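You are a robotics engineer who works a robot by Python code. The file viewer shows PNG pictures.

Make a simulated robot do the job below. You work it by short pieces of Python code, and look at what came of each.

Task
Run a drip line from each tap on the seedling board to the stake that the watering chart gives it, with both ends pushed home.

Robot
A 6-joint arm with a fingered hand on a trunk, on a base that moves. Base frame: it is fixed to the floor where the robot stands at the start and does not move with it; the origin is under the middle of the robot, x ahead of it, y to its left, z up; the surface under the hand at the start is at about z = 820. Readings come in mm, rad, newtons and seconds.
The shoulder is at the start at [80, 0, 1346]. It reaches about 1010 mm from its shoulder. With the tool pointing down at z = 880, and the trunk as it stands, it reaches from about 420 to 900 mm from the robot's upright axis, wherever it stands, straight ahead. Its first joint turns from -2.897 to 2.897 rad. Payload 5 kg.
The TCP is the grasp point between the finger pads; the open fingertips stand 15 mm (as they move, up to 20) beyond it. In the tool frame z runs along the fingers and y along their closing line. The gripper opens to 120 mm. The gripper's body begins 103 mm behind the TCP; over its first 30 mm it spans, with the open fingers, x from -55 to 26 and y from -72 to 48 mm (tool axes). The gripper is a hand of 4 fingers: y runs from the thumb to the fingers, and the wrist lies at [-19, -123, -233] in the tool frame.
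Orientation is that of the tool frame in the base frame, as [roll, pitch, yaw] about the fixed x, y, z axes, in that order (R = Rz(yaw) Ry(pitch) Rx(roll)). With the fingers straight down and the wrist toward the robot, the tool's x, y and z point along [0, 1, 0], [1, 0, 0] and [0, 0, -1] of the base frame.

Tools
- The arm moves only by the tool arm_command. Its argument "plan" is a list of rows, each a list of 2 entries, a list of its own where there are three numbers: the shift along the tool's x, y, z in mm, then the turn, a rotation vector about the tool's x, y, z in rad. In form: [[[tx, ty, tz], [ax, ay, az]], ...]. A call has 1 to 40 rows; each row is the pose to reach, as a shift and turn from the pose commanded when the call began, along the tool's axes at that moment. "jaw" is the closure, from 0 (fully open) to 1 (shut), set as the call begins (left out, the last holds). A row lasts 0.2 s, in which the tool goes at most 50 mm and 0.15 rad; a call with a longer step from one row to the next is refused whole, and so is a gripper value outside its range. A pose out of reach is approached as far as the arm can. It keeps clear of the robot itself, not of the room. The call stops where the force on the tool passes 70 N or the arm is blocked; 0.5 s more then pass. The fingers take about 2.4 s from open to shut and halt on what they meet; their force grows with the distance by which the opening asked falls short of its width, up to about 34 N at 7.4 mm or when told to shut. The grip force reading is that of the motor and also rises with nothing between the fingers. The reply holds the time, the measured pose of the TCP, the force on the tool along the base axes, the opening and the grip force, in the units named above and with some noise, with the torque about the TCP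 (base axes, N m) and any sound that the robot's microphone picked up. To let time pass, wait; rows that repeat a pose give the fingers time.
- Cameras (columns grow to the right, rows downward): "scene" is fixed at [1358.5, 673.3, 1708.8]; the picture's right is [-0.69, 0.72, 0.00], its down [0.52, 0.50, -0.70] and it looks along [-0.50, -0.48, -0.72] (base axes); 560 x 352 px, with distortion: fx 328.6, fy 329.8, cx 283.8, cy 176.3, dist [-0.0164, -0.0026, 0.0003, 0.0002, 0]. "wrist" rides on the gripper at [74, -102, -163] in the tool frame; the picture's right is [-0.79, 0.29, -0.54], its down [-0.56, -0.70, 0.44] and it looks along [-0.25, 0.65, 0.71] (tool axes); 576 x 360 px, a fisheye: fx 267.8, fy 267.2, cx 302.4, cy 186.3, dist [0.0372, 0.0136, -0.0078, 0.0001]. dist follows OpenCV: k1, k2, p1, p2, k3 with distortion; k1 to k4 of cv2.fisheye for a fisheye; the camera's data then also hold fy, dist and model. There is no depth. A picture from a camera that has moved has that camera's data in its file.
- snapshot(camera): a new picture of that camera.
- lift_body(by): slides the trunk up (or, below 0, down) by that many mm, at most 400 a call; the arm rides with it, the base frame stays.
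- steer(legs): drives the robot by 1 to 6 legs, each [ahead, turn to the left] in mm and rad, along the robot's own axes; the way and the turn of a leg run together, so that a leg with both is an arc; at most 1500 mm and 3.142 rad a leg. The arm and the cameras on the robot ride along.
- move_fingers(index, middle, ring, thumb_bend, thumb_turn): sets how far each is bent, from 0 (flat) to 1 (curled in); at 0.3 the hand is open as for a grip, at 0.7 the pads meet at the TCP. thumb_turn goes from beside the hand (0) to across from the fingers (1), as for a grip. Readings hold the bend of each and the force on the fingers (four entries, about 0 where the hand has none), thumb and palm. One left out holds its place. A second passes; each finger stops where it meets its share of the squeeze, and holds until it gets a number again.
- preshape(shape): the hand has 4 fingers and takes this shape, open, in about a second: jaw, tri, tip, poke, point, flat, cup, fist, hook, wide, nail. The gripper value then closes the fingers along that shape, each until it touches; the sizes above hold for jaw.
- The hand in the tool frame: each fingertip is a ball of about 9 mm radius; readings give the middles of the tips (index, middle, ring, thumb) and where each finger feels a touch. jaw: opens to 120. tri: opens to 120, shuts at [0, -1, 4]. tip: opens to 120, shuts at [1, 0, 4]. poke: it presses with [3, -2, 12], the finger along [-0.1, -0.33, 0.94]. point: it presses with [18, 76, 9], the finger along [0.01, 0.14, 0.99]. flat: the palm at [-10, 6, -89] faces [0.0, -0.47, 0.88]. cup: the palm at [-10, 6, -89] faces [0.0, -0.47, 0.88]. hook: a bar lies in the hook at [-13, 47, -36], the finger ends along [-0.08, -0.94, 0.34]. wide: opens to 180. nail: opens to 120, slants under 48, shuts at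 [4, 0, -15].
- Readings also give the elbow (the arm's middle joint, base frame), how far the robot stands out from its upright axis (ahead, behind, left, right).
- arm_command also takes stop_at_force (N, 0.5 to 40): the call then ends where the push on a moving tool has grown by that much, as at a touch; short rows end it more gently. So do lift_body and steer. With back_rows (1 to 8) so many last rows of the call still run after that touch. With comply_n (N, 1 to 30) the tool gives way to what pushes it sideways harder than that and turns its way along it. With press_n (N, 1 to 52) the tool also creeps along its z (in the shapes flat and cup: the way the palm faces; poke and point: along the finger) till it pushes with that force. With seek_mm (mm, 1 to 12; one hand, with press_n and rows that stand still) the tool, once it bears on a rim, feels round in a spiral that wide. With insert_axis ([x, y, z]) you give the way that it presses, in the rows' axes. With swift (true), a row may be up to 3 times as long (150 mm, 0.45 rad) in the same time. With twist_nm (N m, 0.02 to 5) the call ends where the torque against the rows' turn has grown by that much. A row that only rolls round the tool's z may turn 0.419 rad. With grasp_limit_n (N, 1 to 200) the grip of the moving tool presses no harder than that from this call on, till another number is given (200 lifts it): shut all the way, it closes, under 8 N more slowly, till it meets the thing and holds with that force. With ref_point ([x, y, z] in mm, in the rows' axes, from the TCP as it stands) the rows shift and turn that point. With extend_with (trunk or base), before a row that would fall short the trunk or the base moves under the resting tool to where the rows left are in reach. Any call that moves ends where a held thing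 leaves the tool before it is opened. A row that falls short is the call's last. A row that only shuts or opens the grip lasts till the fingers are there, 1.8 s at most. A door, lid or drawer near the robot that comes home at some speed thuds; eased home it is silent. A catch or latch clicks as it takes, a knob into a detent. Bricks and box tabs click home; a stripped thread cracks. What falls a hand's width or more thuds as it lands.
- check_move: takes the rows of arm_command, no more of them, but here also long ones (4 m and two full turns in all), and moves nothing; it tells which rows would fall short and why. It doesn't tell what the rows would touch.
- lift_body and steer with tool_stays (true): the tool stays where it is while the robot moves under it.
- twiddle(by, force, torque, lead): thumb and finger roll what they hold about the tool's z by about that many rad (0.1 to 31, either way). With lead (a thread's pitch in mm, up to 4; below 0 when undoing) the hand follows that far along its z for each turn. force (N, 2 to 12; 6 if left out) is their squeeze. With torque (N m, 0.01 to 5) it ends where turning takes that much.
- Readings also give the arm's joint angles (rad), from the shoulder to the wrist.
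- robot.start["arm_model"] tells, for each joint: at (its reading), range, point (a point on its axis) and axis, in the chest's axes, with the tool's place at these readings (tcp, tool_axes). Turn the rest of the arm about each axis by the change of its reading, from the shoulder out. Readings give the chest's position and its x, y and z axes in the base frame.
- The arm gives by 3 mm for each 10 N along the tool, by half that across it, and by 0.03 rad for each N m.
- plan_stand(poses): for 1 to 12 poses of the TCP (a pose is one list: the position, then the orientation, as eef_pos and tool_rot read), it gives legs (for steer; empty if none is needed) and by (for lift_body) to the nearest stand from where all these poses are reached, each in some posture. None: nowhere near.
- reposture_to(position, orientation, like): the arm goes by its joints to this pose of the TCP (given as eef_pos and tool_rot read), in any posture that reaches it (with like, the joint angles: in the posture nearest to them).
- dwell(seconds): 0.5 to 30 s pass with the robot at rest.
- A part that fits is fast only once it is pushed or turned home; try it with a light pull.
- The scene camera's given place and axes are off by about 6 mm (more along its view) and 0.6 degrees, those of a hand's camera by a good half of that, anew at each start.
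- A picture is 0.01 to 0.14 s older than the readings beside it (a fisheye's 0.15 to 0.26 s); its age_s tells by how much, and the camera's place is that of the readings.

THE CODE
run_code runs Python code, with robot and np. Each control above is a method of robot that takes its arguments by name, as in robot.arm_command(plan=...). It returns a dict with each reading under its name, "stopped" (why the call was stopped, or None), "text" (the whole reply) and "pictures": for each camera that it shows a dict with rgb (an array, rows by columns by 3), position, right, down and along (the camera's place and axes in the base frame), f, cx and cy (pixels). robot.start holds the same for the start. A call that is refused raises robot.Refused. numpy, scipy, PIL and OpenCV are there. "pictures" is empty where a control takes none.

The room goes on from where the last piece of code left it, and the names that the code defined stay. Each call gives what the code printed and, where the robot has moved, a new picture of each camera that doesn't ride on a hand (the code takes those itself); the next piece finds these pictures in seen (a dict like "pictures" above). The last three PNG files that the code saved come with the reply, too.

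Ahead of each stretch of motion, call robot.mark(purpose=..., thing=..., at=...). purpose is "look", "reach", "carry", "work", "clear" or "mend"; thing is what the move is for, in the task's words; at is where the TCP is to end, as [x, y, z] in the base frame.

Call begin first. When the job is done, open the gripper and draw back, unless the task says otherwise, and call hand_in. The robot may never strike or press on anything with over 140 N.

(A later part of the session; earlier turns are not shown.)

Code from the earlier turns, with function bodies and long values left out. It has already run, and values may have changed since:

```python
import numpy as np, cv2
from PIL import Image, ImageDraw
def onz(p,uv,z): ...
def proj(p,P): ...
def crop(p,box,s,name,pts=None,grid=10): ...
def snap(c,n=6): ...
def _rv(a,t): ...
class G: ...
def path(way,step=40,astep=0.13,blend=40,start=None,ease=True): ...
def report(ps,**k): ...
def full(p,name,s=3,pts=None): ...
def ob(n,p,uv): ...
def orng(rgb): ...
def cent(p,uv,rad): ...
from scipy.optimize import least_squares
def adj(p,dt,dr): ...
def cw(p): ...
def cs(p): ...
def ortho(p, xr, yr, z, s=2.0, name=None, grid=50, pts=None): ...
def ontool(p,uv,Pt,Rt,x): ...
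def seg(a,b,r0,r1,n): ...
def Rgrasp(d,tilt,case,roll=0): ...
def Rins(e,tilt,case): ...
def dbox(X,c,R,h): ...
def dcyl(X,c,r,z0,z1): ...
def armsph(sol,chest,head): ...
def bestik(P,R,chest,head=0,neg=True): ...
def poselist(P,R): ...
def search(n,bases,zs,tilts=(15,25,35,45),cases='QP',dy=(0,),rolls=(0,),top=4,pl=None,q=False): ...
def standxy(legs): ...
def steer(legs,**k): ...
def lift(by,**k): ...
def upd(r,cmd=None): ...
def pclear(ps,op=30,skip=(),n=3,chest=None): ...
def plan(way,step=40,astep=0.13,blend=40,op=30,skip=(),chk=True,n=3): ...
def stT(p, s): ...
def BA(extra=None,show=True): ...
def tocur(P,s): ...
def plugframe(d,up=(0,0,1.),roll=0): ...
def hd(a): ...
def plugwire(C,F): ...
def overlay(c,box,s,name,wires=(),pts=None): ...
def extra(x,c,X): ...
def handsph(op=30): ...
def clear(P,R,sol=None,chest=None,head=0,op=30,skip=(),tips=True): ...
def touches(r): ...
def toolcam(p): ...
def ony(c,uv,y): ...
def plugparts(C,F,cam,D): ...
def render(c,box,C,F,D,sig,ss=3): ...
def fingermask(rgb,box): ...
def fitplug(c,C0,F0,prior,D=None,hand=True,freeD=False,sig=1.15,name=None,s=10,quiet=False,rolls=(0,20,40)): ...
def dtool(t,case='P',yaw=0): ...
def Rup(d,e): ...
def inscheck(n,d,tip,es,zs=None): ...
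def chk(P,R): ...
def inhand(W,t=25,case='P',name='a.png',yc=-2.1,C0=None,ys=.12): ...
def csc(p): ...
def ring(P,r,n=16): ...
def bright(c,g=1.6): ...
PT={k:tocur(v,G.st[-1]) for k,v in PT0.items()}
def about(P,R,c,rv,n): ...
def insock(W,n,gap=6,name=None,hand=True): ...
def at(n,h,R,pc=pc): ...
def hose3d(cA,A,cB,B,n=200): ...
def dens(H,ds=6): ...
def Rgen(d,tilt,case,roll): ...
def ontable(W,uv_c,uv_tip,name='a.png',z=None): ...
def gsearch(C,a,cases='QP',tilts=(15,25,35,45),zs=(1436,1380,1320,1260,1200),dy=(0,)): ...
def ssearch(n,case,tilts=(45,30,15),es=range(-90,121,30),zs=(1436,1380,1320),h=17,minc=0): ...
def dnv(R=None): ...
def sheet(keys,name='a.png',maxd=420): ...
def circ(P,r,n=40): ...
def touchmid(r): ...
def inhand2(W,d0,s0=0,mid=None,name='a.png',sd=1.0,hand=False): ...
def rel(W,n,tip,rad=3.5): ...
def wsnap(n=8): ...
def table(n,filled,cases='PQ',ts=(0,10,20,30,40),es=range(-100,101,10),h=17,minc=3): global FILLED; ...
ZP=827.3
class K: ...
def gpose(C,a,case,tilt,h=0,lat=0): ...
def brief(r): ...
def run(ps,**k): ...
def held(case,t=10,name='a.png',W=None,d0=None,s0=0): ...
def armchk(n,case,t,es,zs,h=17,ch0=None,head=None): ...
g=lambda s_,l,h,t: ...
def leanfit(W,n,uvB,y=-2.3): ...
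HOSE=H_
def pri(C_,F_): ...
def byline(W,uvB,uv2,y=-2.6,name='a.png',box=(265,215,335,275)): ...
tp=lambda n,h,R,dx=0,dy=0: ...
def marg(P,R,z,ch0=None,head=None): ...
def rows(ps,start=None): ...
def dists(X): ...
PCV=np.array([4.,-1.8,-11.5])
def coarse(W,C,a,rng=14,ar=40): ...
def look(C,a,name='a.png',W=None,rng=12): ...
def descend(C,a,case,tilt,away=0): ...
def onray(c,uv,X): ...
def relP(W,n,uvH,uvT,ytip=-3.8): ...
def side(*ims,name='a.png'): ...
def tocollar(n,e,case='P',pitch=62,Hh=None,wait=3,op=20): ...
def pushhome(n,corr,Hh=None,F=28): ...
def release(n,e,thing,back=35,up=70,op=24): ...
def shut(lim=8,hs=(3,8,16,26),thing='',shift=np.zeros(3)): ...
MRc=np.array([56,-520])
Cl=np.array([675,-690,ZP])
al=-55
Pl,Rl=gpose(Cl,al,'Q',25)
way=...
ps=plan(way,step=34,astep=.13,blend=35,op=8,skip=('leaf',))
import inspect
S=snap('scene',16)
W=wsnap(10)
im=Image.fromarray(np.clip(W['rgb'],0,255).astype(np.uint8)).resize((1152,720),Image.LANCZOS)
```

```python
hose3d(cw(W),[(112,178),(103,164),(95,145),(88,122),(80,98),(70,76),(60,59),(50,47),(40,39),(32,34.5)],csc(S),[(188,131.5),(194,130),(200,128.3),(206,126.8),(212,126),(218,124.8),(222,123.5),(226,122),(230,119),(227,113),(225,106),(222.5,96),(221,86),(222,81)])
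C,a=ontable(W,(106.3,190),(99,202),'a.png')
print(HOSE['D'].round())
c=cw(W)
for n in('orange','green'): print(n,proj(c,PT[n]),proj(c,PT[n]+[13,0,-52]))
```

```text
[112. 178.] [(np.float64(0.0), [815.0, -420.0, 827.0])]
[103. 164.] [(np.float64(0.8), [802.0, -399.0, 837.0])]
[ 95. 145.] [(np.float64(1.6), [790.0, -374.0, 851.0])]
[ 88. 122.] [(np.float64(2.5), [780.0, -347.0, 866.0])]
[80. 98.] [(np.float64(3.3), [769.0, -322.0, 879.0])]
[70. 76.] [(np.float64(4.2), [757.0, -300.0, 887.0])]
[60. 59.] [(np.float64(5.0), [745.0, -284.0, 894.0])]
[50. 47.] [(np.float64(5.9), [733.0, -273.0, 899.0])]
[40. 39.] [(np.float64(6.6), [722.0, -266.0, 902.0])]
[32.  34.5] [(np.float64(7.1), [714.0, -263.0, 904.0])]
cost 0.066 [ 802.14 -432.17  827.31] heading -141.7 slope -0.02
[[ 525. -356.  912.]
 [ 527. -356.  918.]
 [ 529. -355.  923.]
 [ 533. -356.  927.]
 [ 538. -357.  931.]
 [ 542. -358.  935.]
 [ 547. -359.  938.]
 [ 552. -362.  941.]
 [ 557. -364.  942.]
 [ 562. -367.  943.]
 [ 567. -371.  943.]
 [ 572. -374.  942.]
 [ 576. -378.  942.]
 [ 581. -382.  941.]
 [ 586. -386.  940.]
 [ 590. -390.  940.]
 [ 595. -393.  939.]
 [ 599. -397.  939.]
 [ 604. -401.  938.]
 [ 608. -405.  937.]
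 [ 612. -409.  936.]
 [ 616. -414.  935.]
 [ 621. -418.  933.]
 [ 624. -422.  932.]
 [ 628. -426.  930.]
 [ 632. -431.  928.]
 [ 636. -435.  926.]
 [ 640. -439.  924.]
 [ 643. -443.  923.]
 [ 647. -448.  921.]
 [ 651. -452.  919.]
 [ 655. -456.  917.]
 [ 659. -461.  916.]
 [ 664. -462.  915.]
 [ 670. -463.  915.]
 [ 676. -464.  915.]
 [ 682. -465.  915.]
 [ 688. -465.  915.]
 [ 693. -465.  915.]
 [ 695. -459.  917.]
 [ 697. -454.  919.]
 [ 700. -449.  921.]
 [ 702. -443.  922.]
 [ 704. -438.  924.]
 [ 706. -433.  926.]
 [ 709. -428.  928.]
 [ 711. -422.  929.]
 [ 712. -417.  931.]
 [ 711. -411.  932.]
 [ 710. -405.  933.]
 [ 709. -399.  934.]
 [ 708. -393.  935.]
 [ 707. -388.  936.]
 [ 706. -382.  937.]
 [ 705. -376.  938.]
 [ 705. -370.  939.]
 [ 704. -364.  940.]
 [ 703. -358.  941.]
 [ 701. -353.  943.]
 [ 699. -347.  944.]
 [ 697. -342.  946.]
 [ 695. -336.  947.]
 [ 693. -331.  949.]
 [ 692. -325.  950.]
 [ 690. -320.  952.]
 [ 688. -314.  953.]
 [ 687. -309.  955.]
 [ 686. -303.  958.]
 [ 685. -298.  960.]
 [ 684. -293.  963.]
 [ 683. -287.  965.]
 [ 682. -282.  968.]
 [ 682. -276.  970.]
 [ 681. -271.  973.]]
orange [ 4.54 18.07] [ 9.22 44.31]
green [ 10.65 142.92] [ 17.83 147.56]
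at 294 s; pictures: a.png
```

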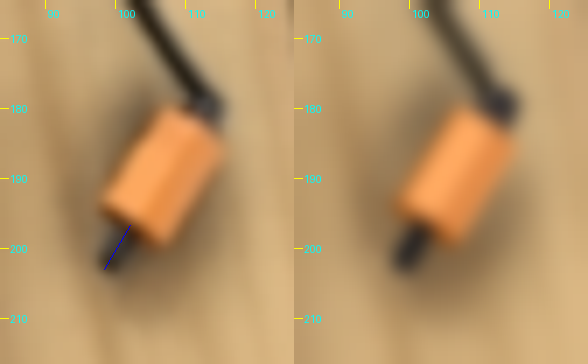

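```python
for n,f in(('t8',{'t7','orange','blue'}),('t9',{'t7','t8','orange','blue'}),('green',{'t7','t8','orange','blue'}),('pink',{'t7','t8','t9','green','orange','blue'}),('green',{'t7','t8','orange','blue','pink'}),('t6',{'t7','t8','t9','green','orange','blue'})):
    table(n,f,'P',(15,25),range(-60,61,5))
def bm(P,R,y,x=65,head=0,zs=(1100,1200,1300,1400,1500)):
    m=[marg(P,R,z,np.array([x,y]),head) for z in zs];return m
for y in(-164,-300,-400,-520):
    print('stand',y)
    for n,e in(('t8',20),('t9',22),('green',-32),('pink',25),('t6',-30)):
        R=Rins(e,18,'P');print('  ',n,bm(PT[n]+[0,0,20]-R@PCV,R,y))
    for nm,C,a in(('B1',(590,35),170),('B2',(610,55),170),('E',(805,-30),90),('E',(805,-200),90),('C2',(828,-405),50),('C2',(835,-420),0)):
        print('  ',nm,bm(*gpose(np.array(C,float),a,'P',20),y))
```

```text
t8 P 15 10:4 15:7 20:10 25:11 30:11 35:11 40:12 45:13 50:11 55:8 60:6
t8 P 25 10:3 15:6 20:9 25:12 30:13 35:14 40:15 45:13 50:11 55:9 60:7
t9 P 15 10:4 15:7 20:10 25:13 30:15 35:18 40:20 45:22 50:23 55:25 60:25
t9 P 25 10:3 15:6 20:9 25:12 30:15 35:17 40:19 45:22 50:23 55:24 60:25
green P 15 -25:3 -20:4 -15:3
green P 25 -60:4 -55:4 -50:3 -25:4 -20:5 -15:7 -10:8 -5:8 0:8 5:9 10:11 15:14 20:16 25:12 30:10 35:9 40:6 45:4 50:5 55:6 60:8
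pink P 15 10:6 15:9 20:12 25:14 30:17 35:18 40:21 45:24 50:27 55:28 60:28
pink P 25 -60:6 -55:7 -50:10 -45:12 -40:14 -35:13 -30:10 -25:10 -20:7 -15:5 -10:4 -5:6 0:7 5:8 10:11 15:13 20:16 25:18 30:18 35:20 40:22 45:25 50:29 55:29 60:30
green P 15 -25:3 -20:4 -15:3
green P 25 -60:4 -55:4 -50:3 -25:4 -20:5 -15:7 -10:8 -5:8 0:8 5:9 10:11 15:14 20:16 25:12 30:10 35:9 40:6 45:4 50:5 55:6 60:7
t6 P 15 -60:7 -55:9 -50:11 -45:12 -40:11 -35:11 -30:10 -25:10 -20:9 -15:6 -10:3
t6 P 25 -60:8 -55:10 -50:12 -45:14 -40:14 -35:13 -30:12 -25:11 -20:8 -15:5 55:3 60:4
stand -164
   t8 [-0.09, -0.13, -0.13, -0.08, 0.04]
   t9 [-0.15, -0.19, -0.19, -0.13, 0.03]
   green [0.19, 0.27, 0.43, 0.65, 0.36]
   pink [-0.04, -0.05, -0.02, -0.13, -9]
   t6 [-0.17, 0.0, 0.24, 0.28, -0.05]
   B1 [-0.24, -0.1, 0.08, 0.28, 0.53]
   B2 [-0.2, -0.05, 0.12, 0.33, 0.56]
   E [0.3, 0.52, 0.77, 1.03, 0.61]
   E [0.26, 0.46, 0.69, 0.94, 0.49]
   C2 [0.41, 0.62, 0.87, 0.83, 0.21]
   C2 [0.27, 0.45, 0.66, 0.65, -9]
stand -300
   t8 [0.05, 0.02, 0.03, 0.08, -0.06]
   t9 [-0.02, -0.06, -0.06, -0.01, -0.0]
   green [0.04, 0.13, 0.29, 0.52, 0.73]
   pink [0.08, 0.08, 0.1, 0.15, -0.12]
   t6 [-0.33, -0.12, 0.14, 0.43, -0.1]
   B1 [-0.07, 0.09, 0.27, 0.48, 0.48]
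   B2 [-0.02, 0.14, 0.32, 0.54, 0.07]
   E [0.38, 0.6, 0.85, 0.9, 0.39]
   E [0.29, 0.51, 0.75, 1.02, 0.62]
   C2 [0.32, 0.55, 0.8, 1.04, 0.63]
   C2 [0.15, 0.31, 0.51, 0.74, -9]
stand -400
   t8 [0.06, 0.18, 0.23, 0.13, -0.12]
   t9 [0.09, 0.08, 0.1, 0.1, -0.09]
   green [0.03, 0.12, 0.29, 0.52, 0.8]
   pink [0.17, 0.19, 0.23, 0.26, -0.03]
   t6 [-0.28, -0.08, 0.17, 0.46, 0.68]
   B1 [0.08, 0.24, 0.43, 0.66, -9]
   B2 [0.14, 0.3, 0.49, 0.49, -9]
   E [0.47, 0.68, 0.93, 0.68, -9]
   E [0.34, 0.56, 0.8, 0.99, 0.55]
   C2 [0.29, 0.52, 0.77, 1.04, 0.69]
   C2 [0.08, 0.23, 0.42, 0.65, -9]
stand -520
   t8 [-0.09, 0.07, 0.29, 0.2, -0.09]
   t9 [-0.03, 0.12, 0.34, 0.16, -0.12]
   green [0.15, 0.23, 0.39, 0.61, 0.89]
   pink [0.28, 0.35, 0.43, 0.36, 0.07]
   t6 [-0.06, 0.1, 0.32, 0.59, 0.88]
   B1 [0.3, 0.47, 0.57, -9, -9]
   B2 [0.39, 0.56, 0.2, -9, -9]
   E [0.63, 0.83, 0.58, -9, -9]
   E [0.42, 0.64, 0.88, 0.81, 0.07]
   C2 [0.28, 0.49, 0.73, 0.99, 0.61]
   C2 [0.03, 0.18, 0.36, 0.44, -9]
at 294 s; pictures: none, as the robot has not moved
```

```python
for x in(790,810,830):
  for a in(70,90,110):
    print(x,a,[ (y,)+min([clear(*gpose(np.array([x,y],float),a,'P',t),op=30,skip=('leaf',))[0][:2] for t in(18,)]) for y in(50,0,-50,-100,-150,-200,-250)])
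ortho(csc(S),(700,1150),(-100,560),823,1.8,'o.png')
```

```text
790 70 [(50, -18.7, 'chart'), (0, 1.3, 'red'), (-50, -11.5, 'red'), (-100, -2.1, 'brown'), (-150, -8.8, 'brown'), (-200, -14.9, 'orange'), (-250, -21.5, 'h_D')]
790 90 [(50, 2.3, 'chart'), (0, 2.9, 'red'), (-50, -2.4, 'pots'), (-100, -1.1, 'board'), (-150, -2.7, 'pots'), (-200, -12.5, 'orange'), (-250, -4.2, 'h_D')]
790 110 [(50, 13.4, 'shirt'), (0, 7.4, 'board'), (-50, 3.5, 'board'), (-100, 3.5, 'board'), (-150, 3.5, 'board'), (-200, 3.5, 'board'), (-250, 3.5, 'board')]
810 70 [(50, -1.2, 'chart'), (0, 2.3, 'shirt'), (-50, 2.3, 'shirt'), (-100, 2.3, 'shirt'), (-150, 6.1, 'shirt'), (-200, -4.7, 'orange'), (-250, -10.6, 'h_D')]
810 90 [(50, -2.6, 'shirt'), (0, -2.6, 'shirt'), (-50, -2.6, 'shirt'), (-100, -2.6, 'shirt'), (-150, -2.6, 'shirt'), (-200, 3.5, 'orange'), (-250, 8.0, 'h_D')]
810 110 [(50, -4.7, 'shirt'), (0, -4.7, 'shirt'), (-50, -4.7, 'shirt'), (-100, -4.7, 'shirt'), (-150, -1.7, 'shirt'), (-200, 13.8, 'shirt'), (-250, 11.7, 'orange')]
830 70 [(50, -11.6, 'shirt'), (0, -11.6, 'shirt'), (-50, -11.6, 'shirt'), (-100, -11.6, 'shirt'), (-150, -5.5, 'shirt'), (-200, 5.6, 'orange'), (-250, 5.6, 'h_D')]
830 90 [(50, -16.1, 'shirt'), (0, -16.1, 'shirt'), (-50, -16.1, 'shirt'), (-100, -16.1, 'shirt'), (-150, -16.1, 'shirt'), (-200, 14.8, 'table'), (-250, 14.8, 'table')]
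830 110 [(50, -15.2, 'shirt'), (0, -15.2, 'shirt'), (-50, -15.2, 'shirt'), (-100, -15.2, 'shirt'), (-150, -14.8, 'shirt'), (-200, 12.3, 'shirt'), (-250, 14.8, 'table')]
at 294 s; pictures: o.png
```

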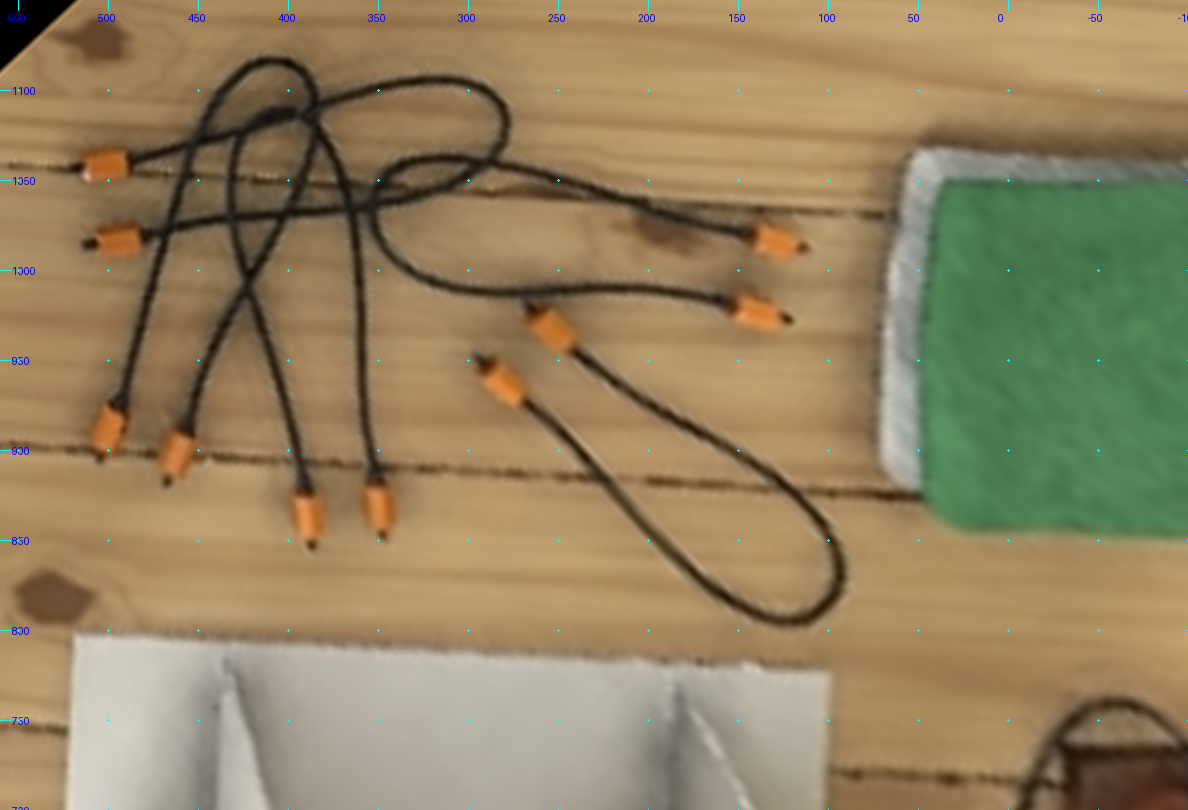

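```python
Image.fromarray(np.clip(S['rgb'],0,255).astype(np.uint8)).resize((1400,880),Image.LANCZOS).save('s.png')
ortho(csc(S),(-1300,700),(-1400,900),0,.45,'o.png',grid=200)
for y in(-430,-460):
  for hh in(0,-.05):
    print('stand',y,hh)
    for n,e in(('t8',20),('t9',20),('green',-25),('green',15),('pink',20),('t6',-30)):
        R=Rins(e,18,'P');print('  ',n,e,bm(PT[n]+[0,0,20]-R@PCV,R,y,60,hh,(1250,1300,1350,1400)))
print(G.r['stands out'])
```

```text
stand -430 0
   t8 20 [0.27, 0.31, 0.29, 0.15]
   t9 20 [0.18, 0.2, 0.23, 0.13]
   green -25 [0.21, 0.31, 0.41, 0.53]
   green 15 [0.44, 0.52, 0.58, 0.44]
   pink 20 [0.32, 0.36, 0.39, 0.32]
   t6 -30 [0.08, 0.21, 0.34, 0.49]
stand -430 -0.05
   t8 20 [0.26, 0.33, 0.29, 0.15]
   t9 20 [0.19, 0.21, 0.24, 0.13]
   green -25 [0.22, 0.31, 0.41, 0.53]
   green 15 [0.43, 0.52, 0.59, 0.45]
   pink 20 [0.33, 0.36, 0.4, 0.32]
   t6 -30 [0.08, 0.21, 0.35, 0.49]
stand -460 0
   t8 20 [0.23, 0.35, 0.3, 0.16]
   t9 20 [0.24, 0.27, 0.28, 0.14]
   green -25 [0.23, 0.32, 0.43, 0.55]
   green 15 [0.42, 0.5, 0.6, 0.47]
   pink 20 [0.37, 0.4, 0.44, 0.34]
   t6 -30 [0.12, 0.24, 0.37, 0.52]
stand -460 -0.05
   t8 20 [0.23, 0.35, 0.31, 0.16]
   t9 20 [0.25, 0.28, 0.28, 0.14]
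   green -25 [0.23, 0.32, 0.43, 0.55]
   green 15 [0.42, 0.5, 0.6, 0.48]
   pink 20 [0.37, 0.41, 0.45, 0.35]
   t6 -30 [0.12, 0.24, 0.38, 0.52]
[794.0, 296.0, 338.0, 344.0]
at 294 s; pictures: s.png, o.png
```

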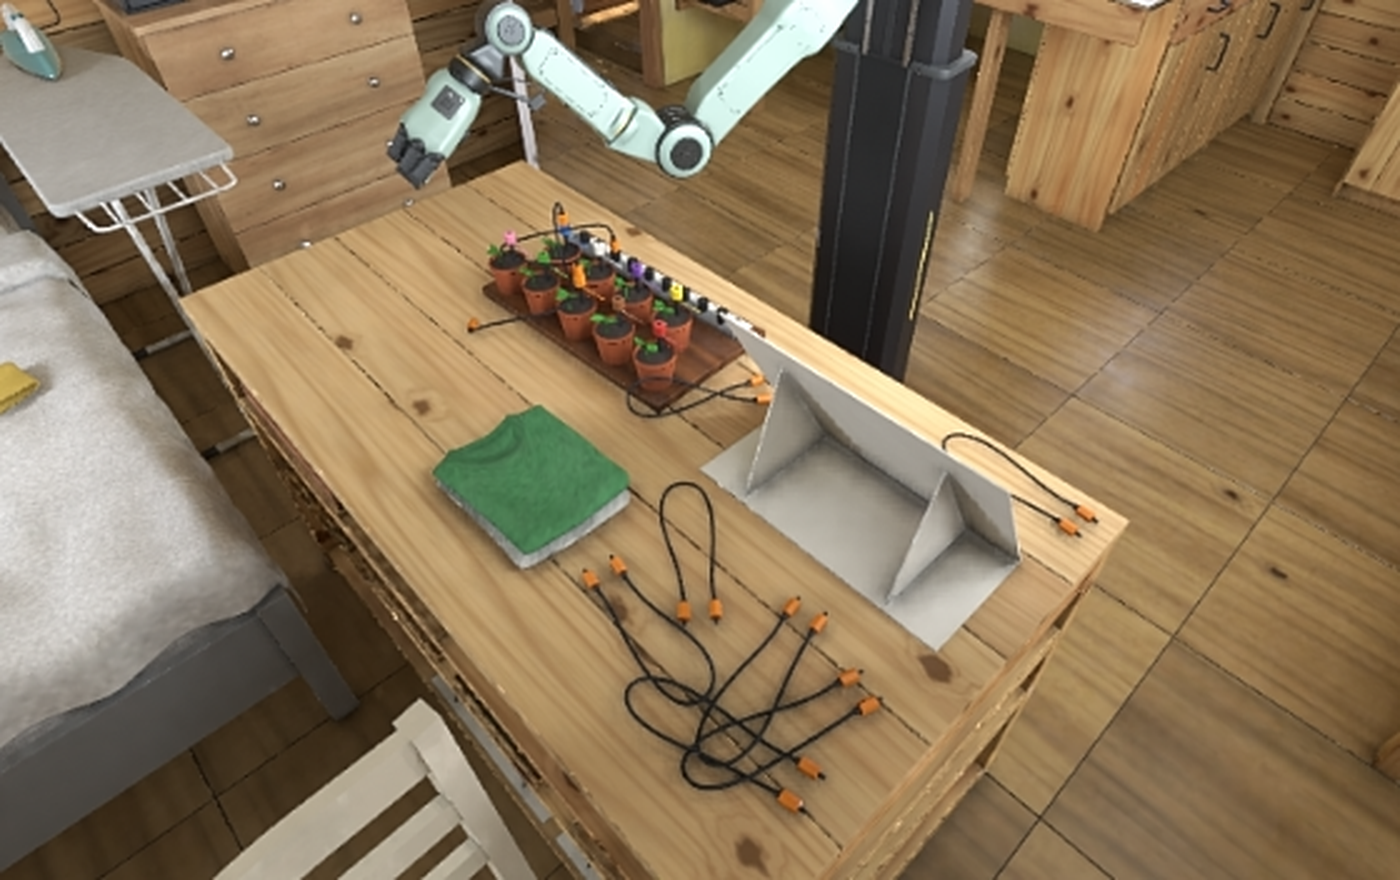

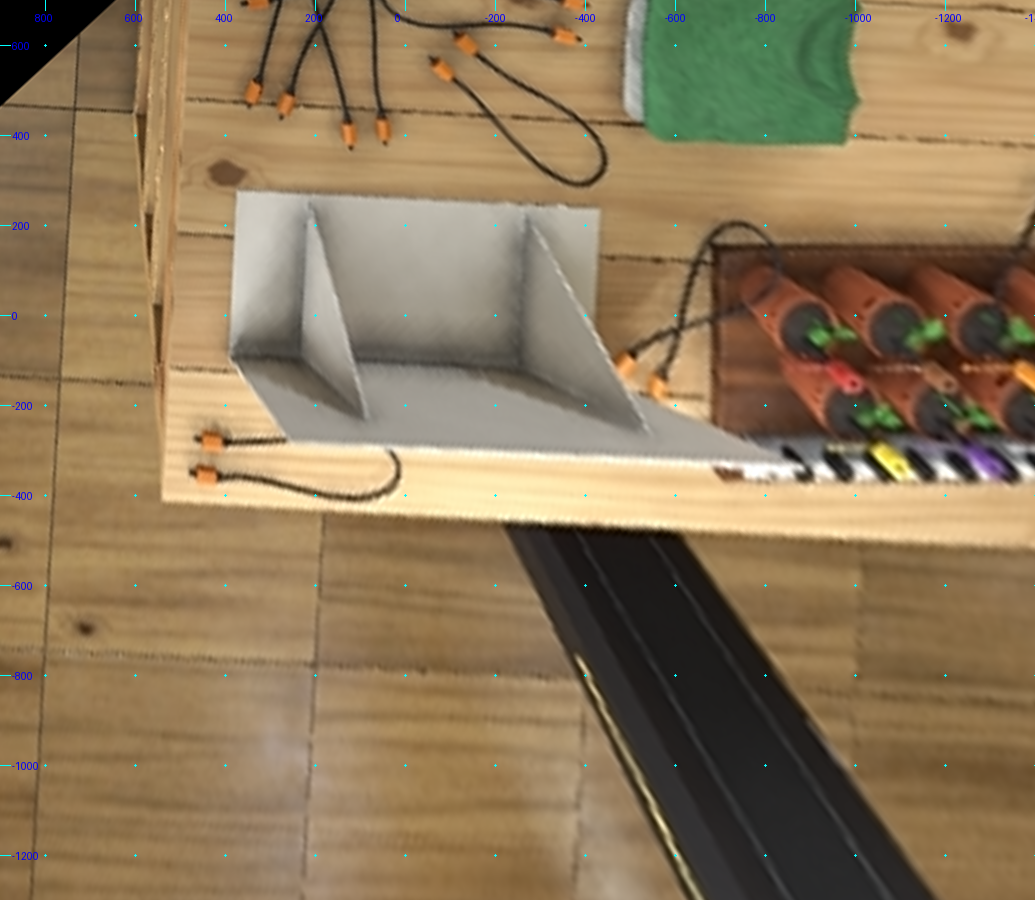

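```python
c=csc(S)
for nm,uv in (('desk corner',(442,91)),('desk leg',(386,80)),('desk',(404,79)),('cab',(266,35)),('dresser',(180,73)),('white leg low',(214,66))):
    print(nm,onz(c,uv,0).round(),onz(c,uv,300).round())
print('table corner',onz(c,(210,65),820.5).round(),onz(c,(451,208),820.5).round())
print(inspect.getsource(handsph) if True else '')
```

```text
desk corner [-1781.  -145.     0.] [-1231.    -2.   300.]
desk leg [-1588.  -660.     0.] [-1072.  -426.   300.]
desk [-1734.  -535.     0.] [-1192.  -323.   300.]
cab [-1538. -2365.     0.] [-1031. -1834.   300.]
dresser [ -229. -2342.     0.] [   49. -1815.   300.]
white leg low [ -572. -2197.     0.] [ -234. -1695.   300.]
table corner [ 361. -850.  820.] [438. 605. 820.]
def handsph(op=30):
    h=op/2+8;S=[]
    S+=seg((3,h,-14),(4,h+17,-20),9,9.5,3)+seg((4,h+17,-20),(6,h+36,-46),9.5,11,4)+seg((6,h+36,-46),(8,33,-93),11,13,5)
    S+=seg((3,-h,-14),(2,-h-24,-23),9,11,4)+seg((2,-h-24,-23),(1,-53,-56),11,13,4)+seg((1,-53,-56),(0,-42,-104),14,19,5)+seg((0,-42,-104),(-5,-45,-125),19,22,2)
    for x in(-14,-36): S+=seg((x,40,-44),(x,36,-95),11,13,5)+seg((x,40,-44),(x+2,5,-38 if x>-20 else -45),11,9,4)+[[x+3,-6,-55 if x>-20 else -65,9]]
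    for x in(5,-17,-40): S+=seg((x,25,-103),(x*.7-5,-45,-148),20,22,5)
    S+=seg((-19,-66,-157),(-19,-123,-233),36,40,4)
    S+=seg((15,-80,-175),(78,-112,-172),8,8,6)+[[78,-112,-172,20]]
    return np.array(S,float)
at 294 s; pictures: none, as the robot has not moved
```

```python
def sim(legs,st):
    x,y,h=st;o=[]
    for a,t in legs:
        for k in range(10):
            x+=a/10*np.cos(h+t/20);y+=a/10*np.sin(h+t/20);h+=t/10;o.append((x,y,h))
    return np.array(o)
st=np.array(G.r['robot x, y, heading'],float);print(st)
goal=np.array([62,-450,-.05])
def mk(p): return [[-400*p[0],p[0]],[-400*p[1],-p[1]],[p[2],0]]
s=least_squares(lambda p:(sim(mk(p),st)[-1]-goal)*[1,1,500],[.8,.8,600]);legs=[[round(float(a),1),round(float(t),3)] for a,t in mk(s.x)];print(legs)
tr=sim(legs,st);loc=_rv(np.array([0,0,1.]),-st[2])@(G.P-np.r_[st[:2],0])
Pw=np.array([np.r_[x,y,0]+_rv(np.array([0,0,1.]),h)@loc for x,y,h in tr]);print(Pw[::3].round())
robot.mark(purpose='reach',thing="drip line's free plug (for tap 8)",at=Pw[-1].round().tolist())
r=steer(legs)
```

```text
[  59.1  -163.9     0.01]
[[-325.4, 0.813], [-349.4, -0.873], [606.6, 0.0]]
[[ 798. -415. 1091.]
 [ 740. -242. 1091.]
 [ 643.  -88. 1091.]
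 [ 510.   38. 1091.]
 [ 490. -232. 1091.]
 [ 400. -488. 1091.]
 [ 248. -711. 1091.]
 [ 306. -782. 1091.]
 [ 487. -791. 1091.]
 [ 669. -800. 1091.]]
t 303.4 P [809.8, -774.0, 1090.5] F [0.7, -0.9, 0.8] w 0.0 ff 0.0 0.0 [] 
[68.5, -442.7, -0.018] [790.0, 296.0, 338.0, 346.0] [68.6, -440.6, 1340.8]
at 303 s; pictures: scene
```

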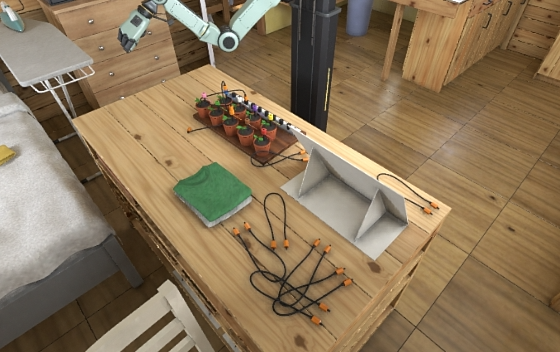

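```python
print(G.head,G.chest,G.q)
HOSE['C']=np.array([[594,-409,978],[600,-402,1000],[620,-380,985],[645,-335,935],[668,-280,908],[680,-258,905],[714,-263,904],[733,-273,899],[757,-300,887],[769,-322,879],[780,-347,866],[790,-374,851],[802,-399,837]],float)
def dens(X,s=6):
    L=np.r_[0,np.cumsum(np.linalg.norm(np.diff(X,axis=0),axis=1))];t=np.arange(0,L[-1],s);return np.array([np.interp(t,L,X[:,i]) for i in range(3)]).T
HOSE['C']=dens(HOSE['C']);print(len(HOSE['C'])*6)
R1=Rgrasp(10,18,'P');P1=gpose(np.array([800,-445.]),10,'P',18,60)[0]
ps=plan([(P1+[0,-20,70],R1),(P1,R1)],op=50,skip=('leaf',))
print(len(ps) if ps else None)
```

```text
-0.015000374964374029 [  68.6 -440.6 1340.8] [ 0.49  0.74  0.    1.64  0.22 -1.52 -1.11]
438
rows 19 margin 0.28 maxdq 0.16 elbow zmin 997 qend [-0.2   0.48  0.    1.48 -0.65 -1.64  1.53]
  clear [(23.9, 'pots', 'hand', 18), (30.2, 'h_C', 'arm', 18), (30.7, 'pink', 'hand', 18)]
19
at 303 s; pictures: scene
```

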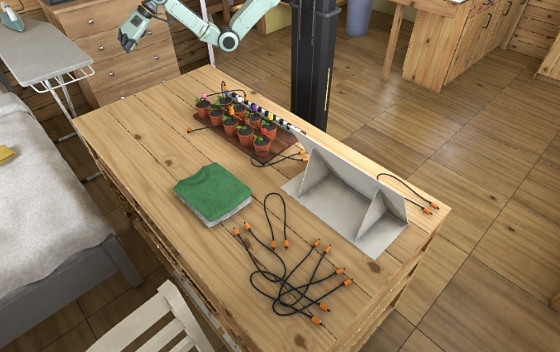

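```python
TH=np.array([3,-30.,-14])
def swing(J,a0,a1,A0,A1,t0,t1,n=10,r0=31,r1=26,h=11,TH=TH):
    o=[]
    for u in np.linspace(0,1,n):
        R=Rgrasp(A0+(A1-A0)*u,t0+(t1-t0)*u,'P');X=np.r_[J[:2],820.5+h]+(r0+(r1-r0)*min(1,3*u))*hd(a0+(a1-a0)*u);o.append((X-R@TH,R))
    return o
J=np.array([815,-420.])
for A0,t0 in((70,0),(70,10),(45,0),(45,8),(30,0),(10,0)):
    sw=swing(J,168,335,A0,10,t0,18);print(A0,t0);report(sw) if False else None
    print([clear(P,R,op=44,skip=('leaf','h_C'))[0] for P,R in sw[:6]], marg(*sw[0],1341))
```

```text
70 0
[(16.0, 'h_D', 'hand'), (16.0, 'h_D', 'hand'), (17.4, 'h_D', 'hand'), (19.5, 'h_D', 'hand'), (19.5, 'table', 'hand'), (19.3, 'table', 'hand')] 0.73
70 10
[(12.8, 'h_D', 'hand'), (13.3, 'h_D', 'hand'), (12.9, 'pink', 'hand'), (14.9, 'pink', 'hand'), (16.5, 'h_D', 'hand'), (17.4, 'h_D', 'hand')] 0.8
45 0
[(15.2, 'h_D', 'hand'), (13.9, 'h_D', 'hand'), (14.2, 'h_D', 'hand'), (15.9, 'h_D', 'hand'), (18.0, 'h_D', 'hand'), (19.3, 'table', 'hand')] 0.57
45 8
[(4.9, 'h_D', 'hand'), (4.7, 'h_D', 'hand'), (6.2, 'h_D', 'hand'), (8.3, 'h_D', 'hand'), (10.8, 'h_D', 'hand'), (13.7, 'h_D', 'hand')] 0.65
30 0
[(17.5, 'h_D', 'hand'), (15.6, 'h_D', 'hand'), (15.4, 'h_D', 'hand'), (16.4, 'h_D', 'hand'), (17.9, 'h_D', 'hand'), (19.3, 'table', 'hand')] 0.45
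10 0
[(18.9, 'pots', 'hand'), (17.5, 'pots', 'hand'), (19.7, 'table', 'hand'), (19.6, 'table', 'hand'), (19.5, 'table', 'hand'), (19.3, 'table', 'hand')] 0.29
at 303 s; pictures: none, as the robot has not moved
```

```python
sw=swing(J,168,335,30,10,0,18)
P1,R1=sw[0];P1=P1+[0,0,55]
ps=plan([(P1+[0,-25,80],R1),(P1,R1)],op=44,skip=('leaf',))
robot.mark(purpose='mend',thing="drip line's free plug (for tap 8)",at=P1.round().tolist())
r=run(ps,jaw=1-44/120);print(r['fingertips'])
W=wsnap(8);Image.fromarray(np.clip(W['rgb'],0,255).astype(np.uint8)).resize((1152,720),Image.LANCZOS).save('w.png')
C,a=look(np.array([802,-432,ZP]),-142,W=W,rng=16)
```

```text
rows 16 margin 0.22 maxdq 0.16 elbow zmin 1016 qend [-0.18  0.56  0.    1.39 -0.6  -1.67  1.07]
  clear [(35.3, 'h_C', 'arm', 15), (40.2, 'pots', 'hand', 15), (46.1, 'h_D', 'hand', 15)]
t 307.1 P [797.4, -442.0, 874.4] F [-0.2, 0.6, 1.1] w 43.9 ff 0.0 0.0 [] 
[[3.2, 31.0, -15.8], [-11.3, -5.1, -55.3], [-32.6, -7.1, -64.7], [2.8, -31.5, -15.7]]
cost 0.032 [ 803.43 -431.54  827.32] heading -139.2 slope 0.00
at 307 s; pictures: scene, w.png, a.png
```

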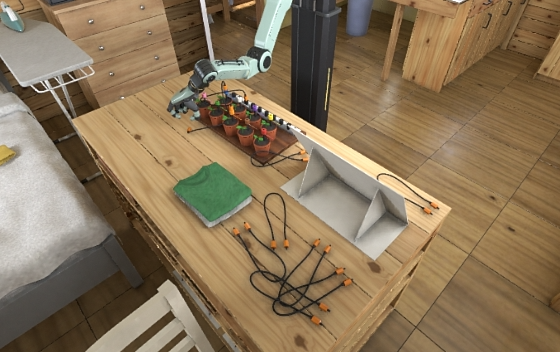

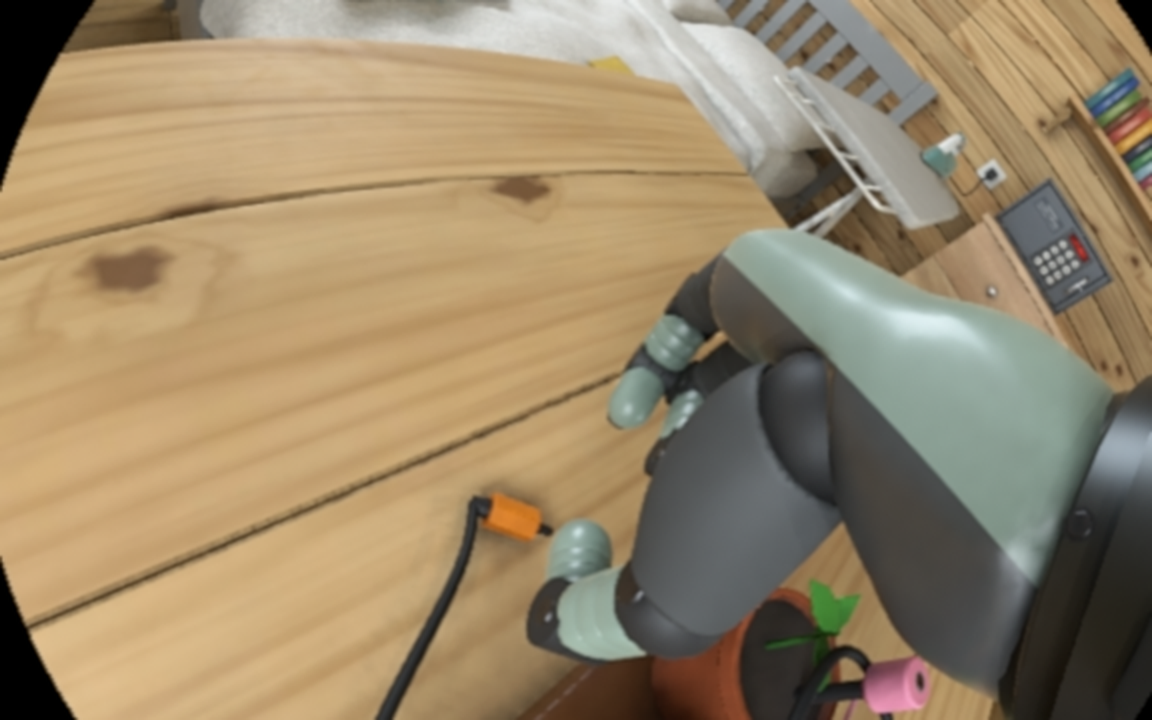

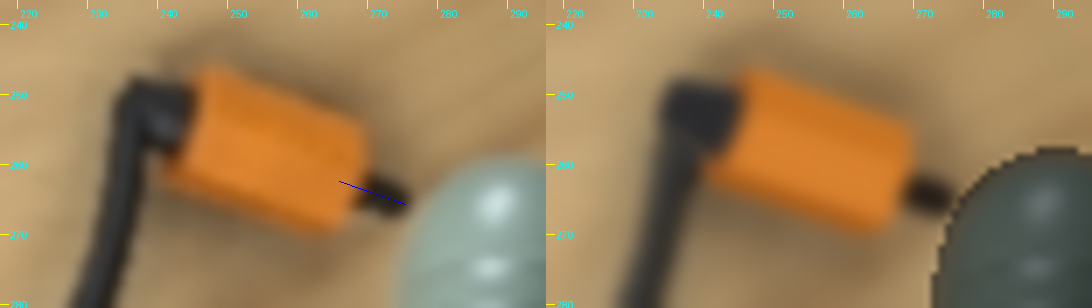

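```python
J=(C+17.5*hd(a+180))[:2];print(J)
P1=G.cP+G.cR@np.array([0,17,0.])+[0,0,-5]
r=run([(G.cP*.5+P1*.5,G.cR),(P1,G.cR),(P1,G.cR)],jaw=1-80/120);print(r['fingertips'])
W=wsnap(6);Image.fromarray(np.clip(W['rgb'],0,255).astype(np.uint8)).resize((1152,720),Image.LANCZOS).save('w.png')
crop(snap('scene',8),(150,80,230,150),10,'s.png')
```

```text
[ 816.68 -420.11]
t 308.1 P [806.6, -456.1, 868.1] F [0.2, 0.2, -0.2] w 77.3 ff 0.0 0.0 [] 
[[-0.1, 48.9, 5.1], [-11.3, -5.1, -55.3], [-32.6, -7.1, -64.7], [0.8, -49.0, 4.5]]
at 308 s; pictures: scene, w.png, s.png
```

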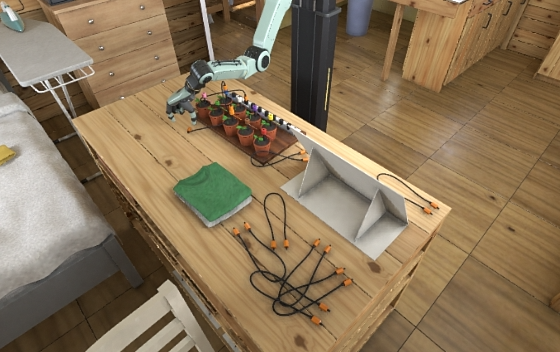

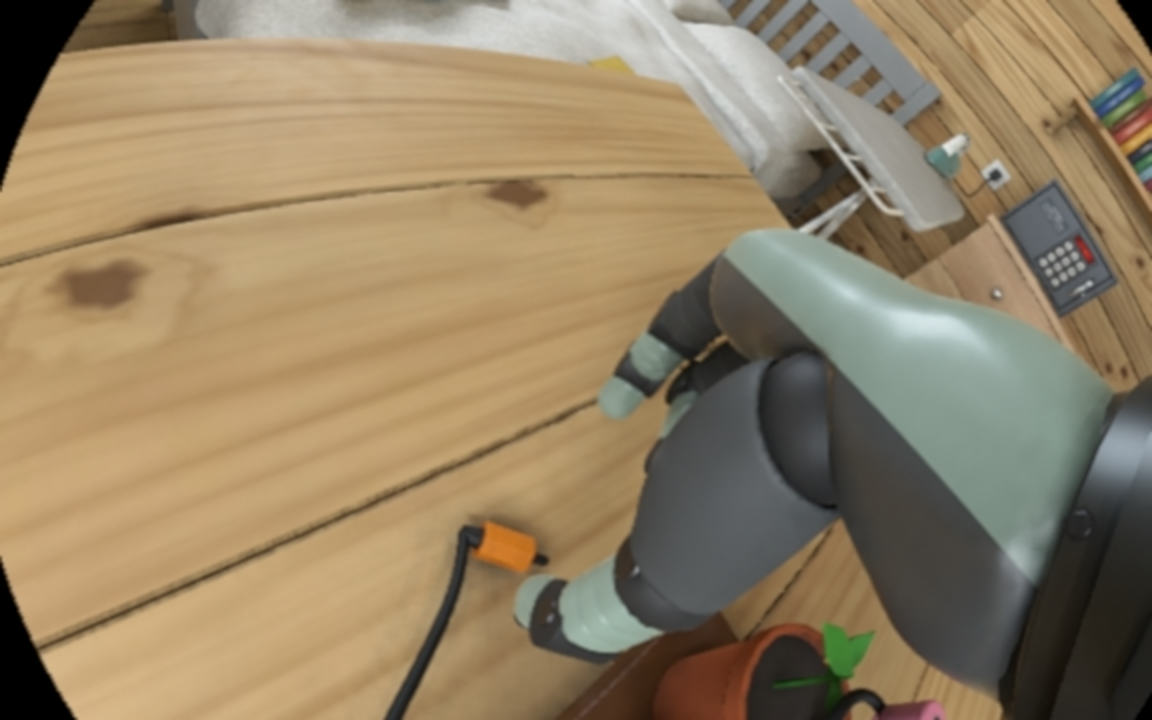

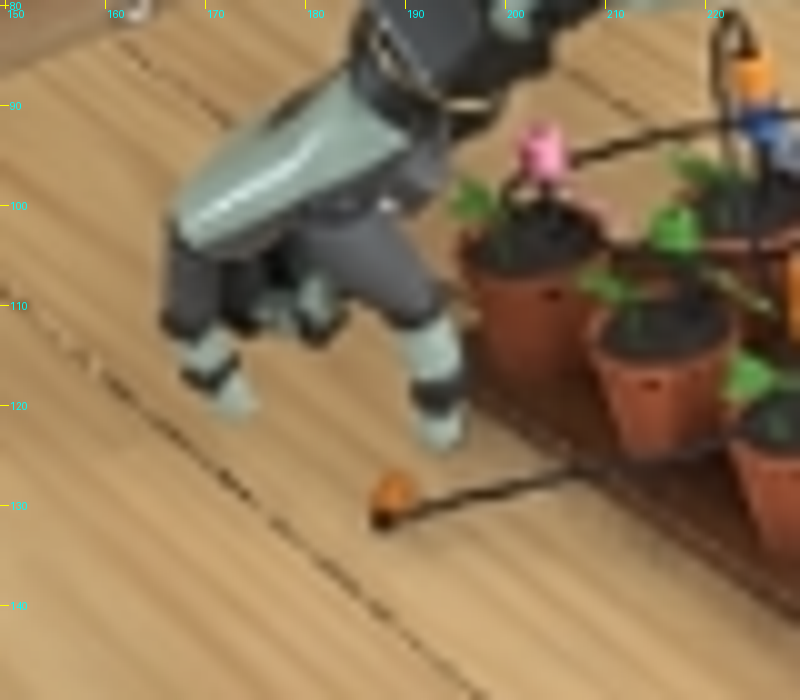

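```python
TH=np.array([.8,-49,4.5])
sw=swing(J,168,335,30,10,0,10,n=14,r0=30,r1=25,h=11.5,TH=TH)
P1,R1=sw[0]
ps=[(P1+[0,0,z],R1) for z in(18,6,0)]+sw[1:]
report(ps);pclear(ps,80,('leaf','h_C'))
robot.mark(purpose='mend',thing="drip line's free plug (for tap 8)",at=ps[-1][0].round().tolist())
r=run(ps,stop_at_force=5)
W=wsnap(6);crop(bright(W,1.1),(170,180,370,360),5,'w.png')
C,a=look(np.r_[J,ZP]+17*hd(10),10,W=W,rng=16)
```

```text
rows 16 margin 0.41 maxdq 0.05 elbow zmin 1016 qend [-0.13  0.66  0.    1.08 -0.64 -1.54  1.53]
  clear [(28.7, 'blue', 'arm', 8), (37.0, 'board', 'hand', 2), (38.4, 'table', 'hand', 15)]
t 312.6 P [849.4, -479.7, 838.0] F [-0.1, -0.5, 0.3] w 81.4 ff 0.0 0.1 [] 
cost 0.046 [ 853.1  -421.39  827.39] heading -59.7 slope 0.01
at 313 s; pictures: scene, w.png, a.png
```

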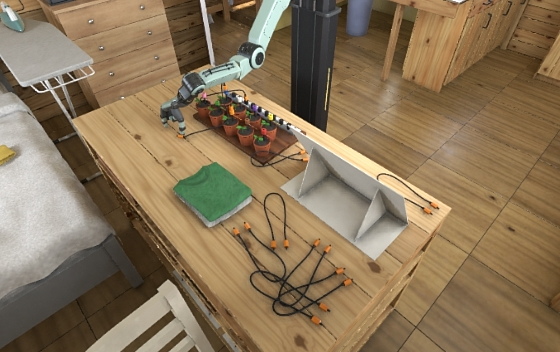

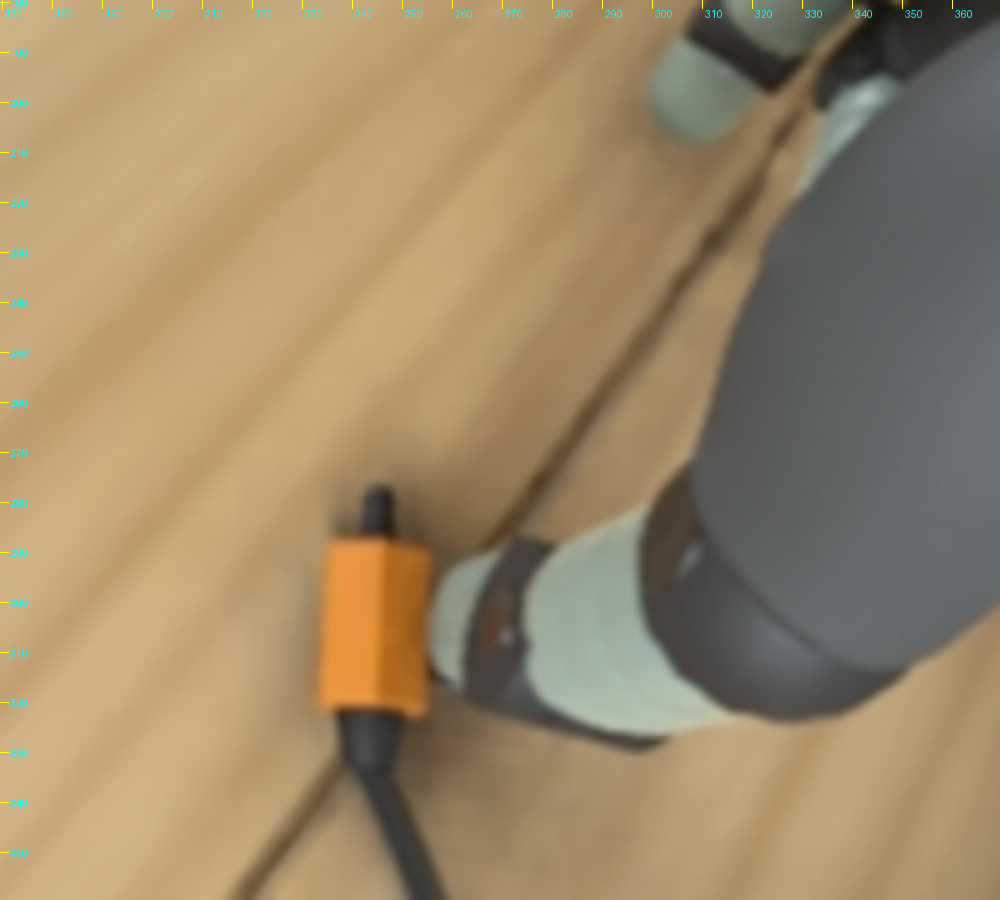

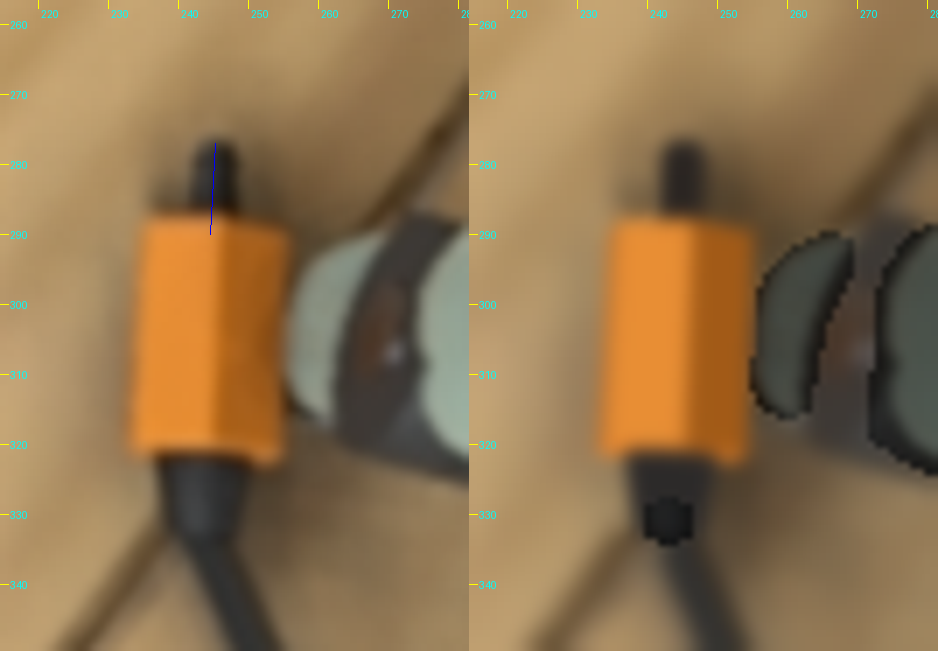

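```python
O=(C-5*hd(a))[:2];th=G.P+G.R@TH;print(O,th,np.degrees(np.arctan2(*(th[:2]-O)[::-1])),np.linalg.norm(th[:2]-O))
R=G.cR;ps=[]
for an,rr in((-120,22),(-105,25),(-92,25),(-78,25),(-64,24.5),(-50,24),(-36,23.5),(-24,23),(-12,22.5)):
    ps.append((np.r_[O,832]+rr*hd(an)-R@TH,R))
report(ps)
r=run(ps,stop_at_force=5)
W=wsnap(6);crop(bright(W,1.1),(170,180,370,360),5,'w.png')
C,a=look(np.r_[O,ZP]+5*hd(15),15,W=W,rng=12)
```

```text
[ 850.58 -417.07] [ 840.2  -431.21  834.96] -126.28700371538132 17.53578229930235
rows 9 margin 0.48 maxdq 0.04 elbow zmin 1042 qend [-0.14  0.78  0.    0.86 -0.64 -1.46  1.6 ]
t 315.5 P [880.7, -470.0, 835.8] F [0.0, 0.0, 0.1] w 81.4 ff 0.1 0.0 [] 
cost 0.131 [ 856.23 -415.2   827.31] heading 1.5 slope 0.03
at 316 s; pictures: scene, w.png, a.png
```

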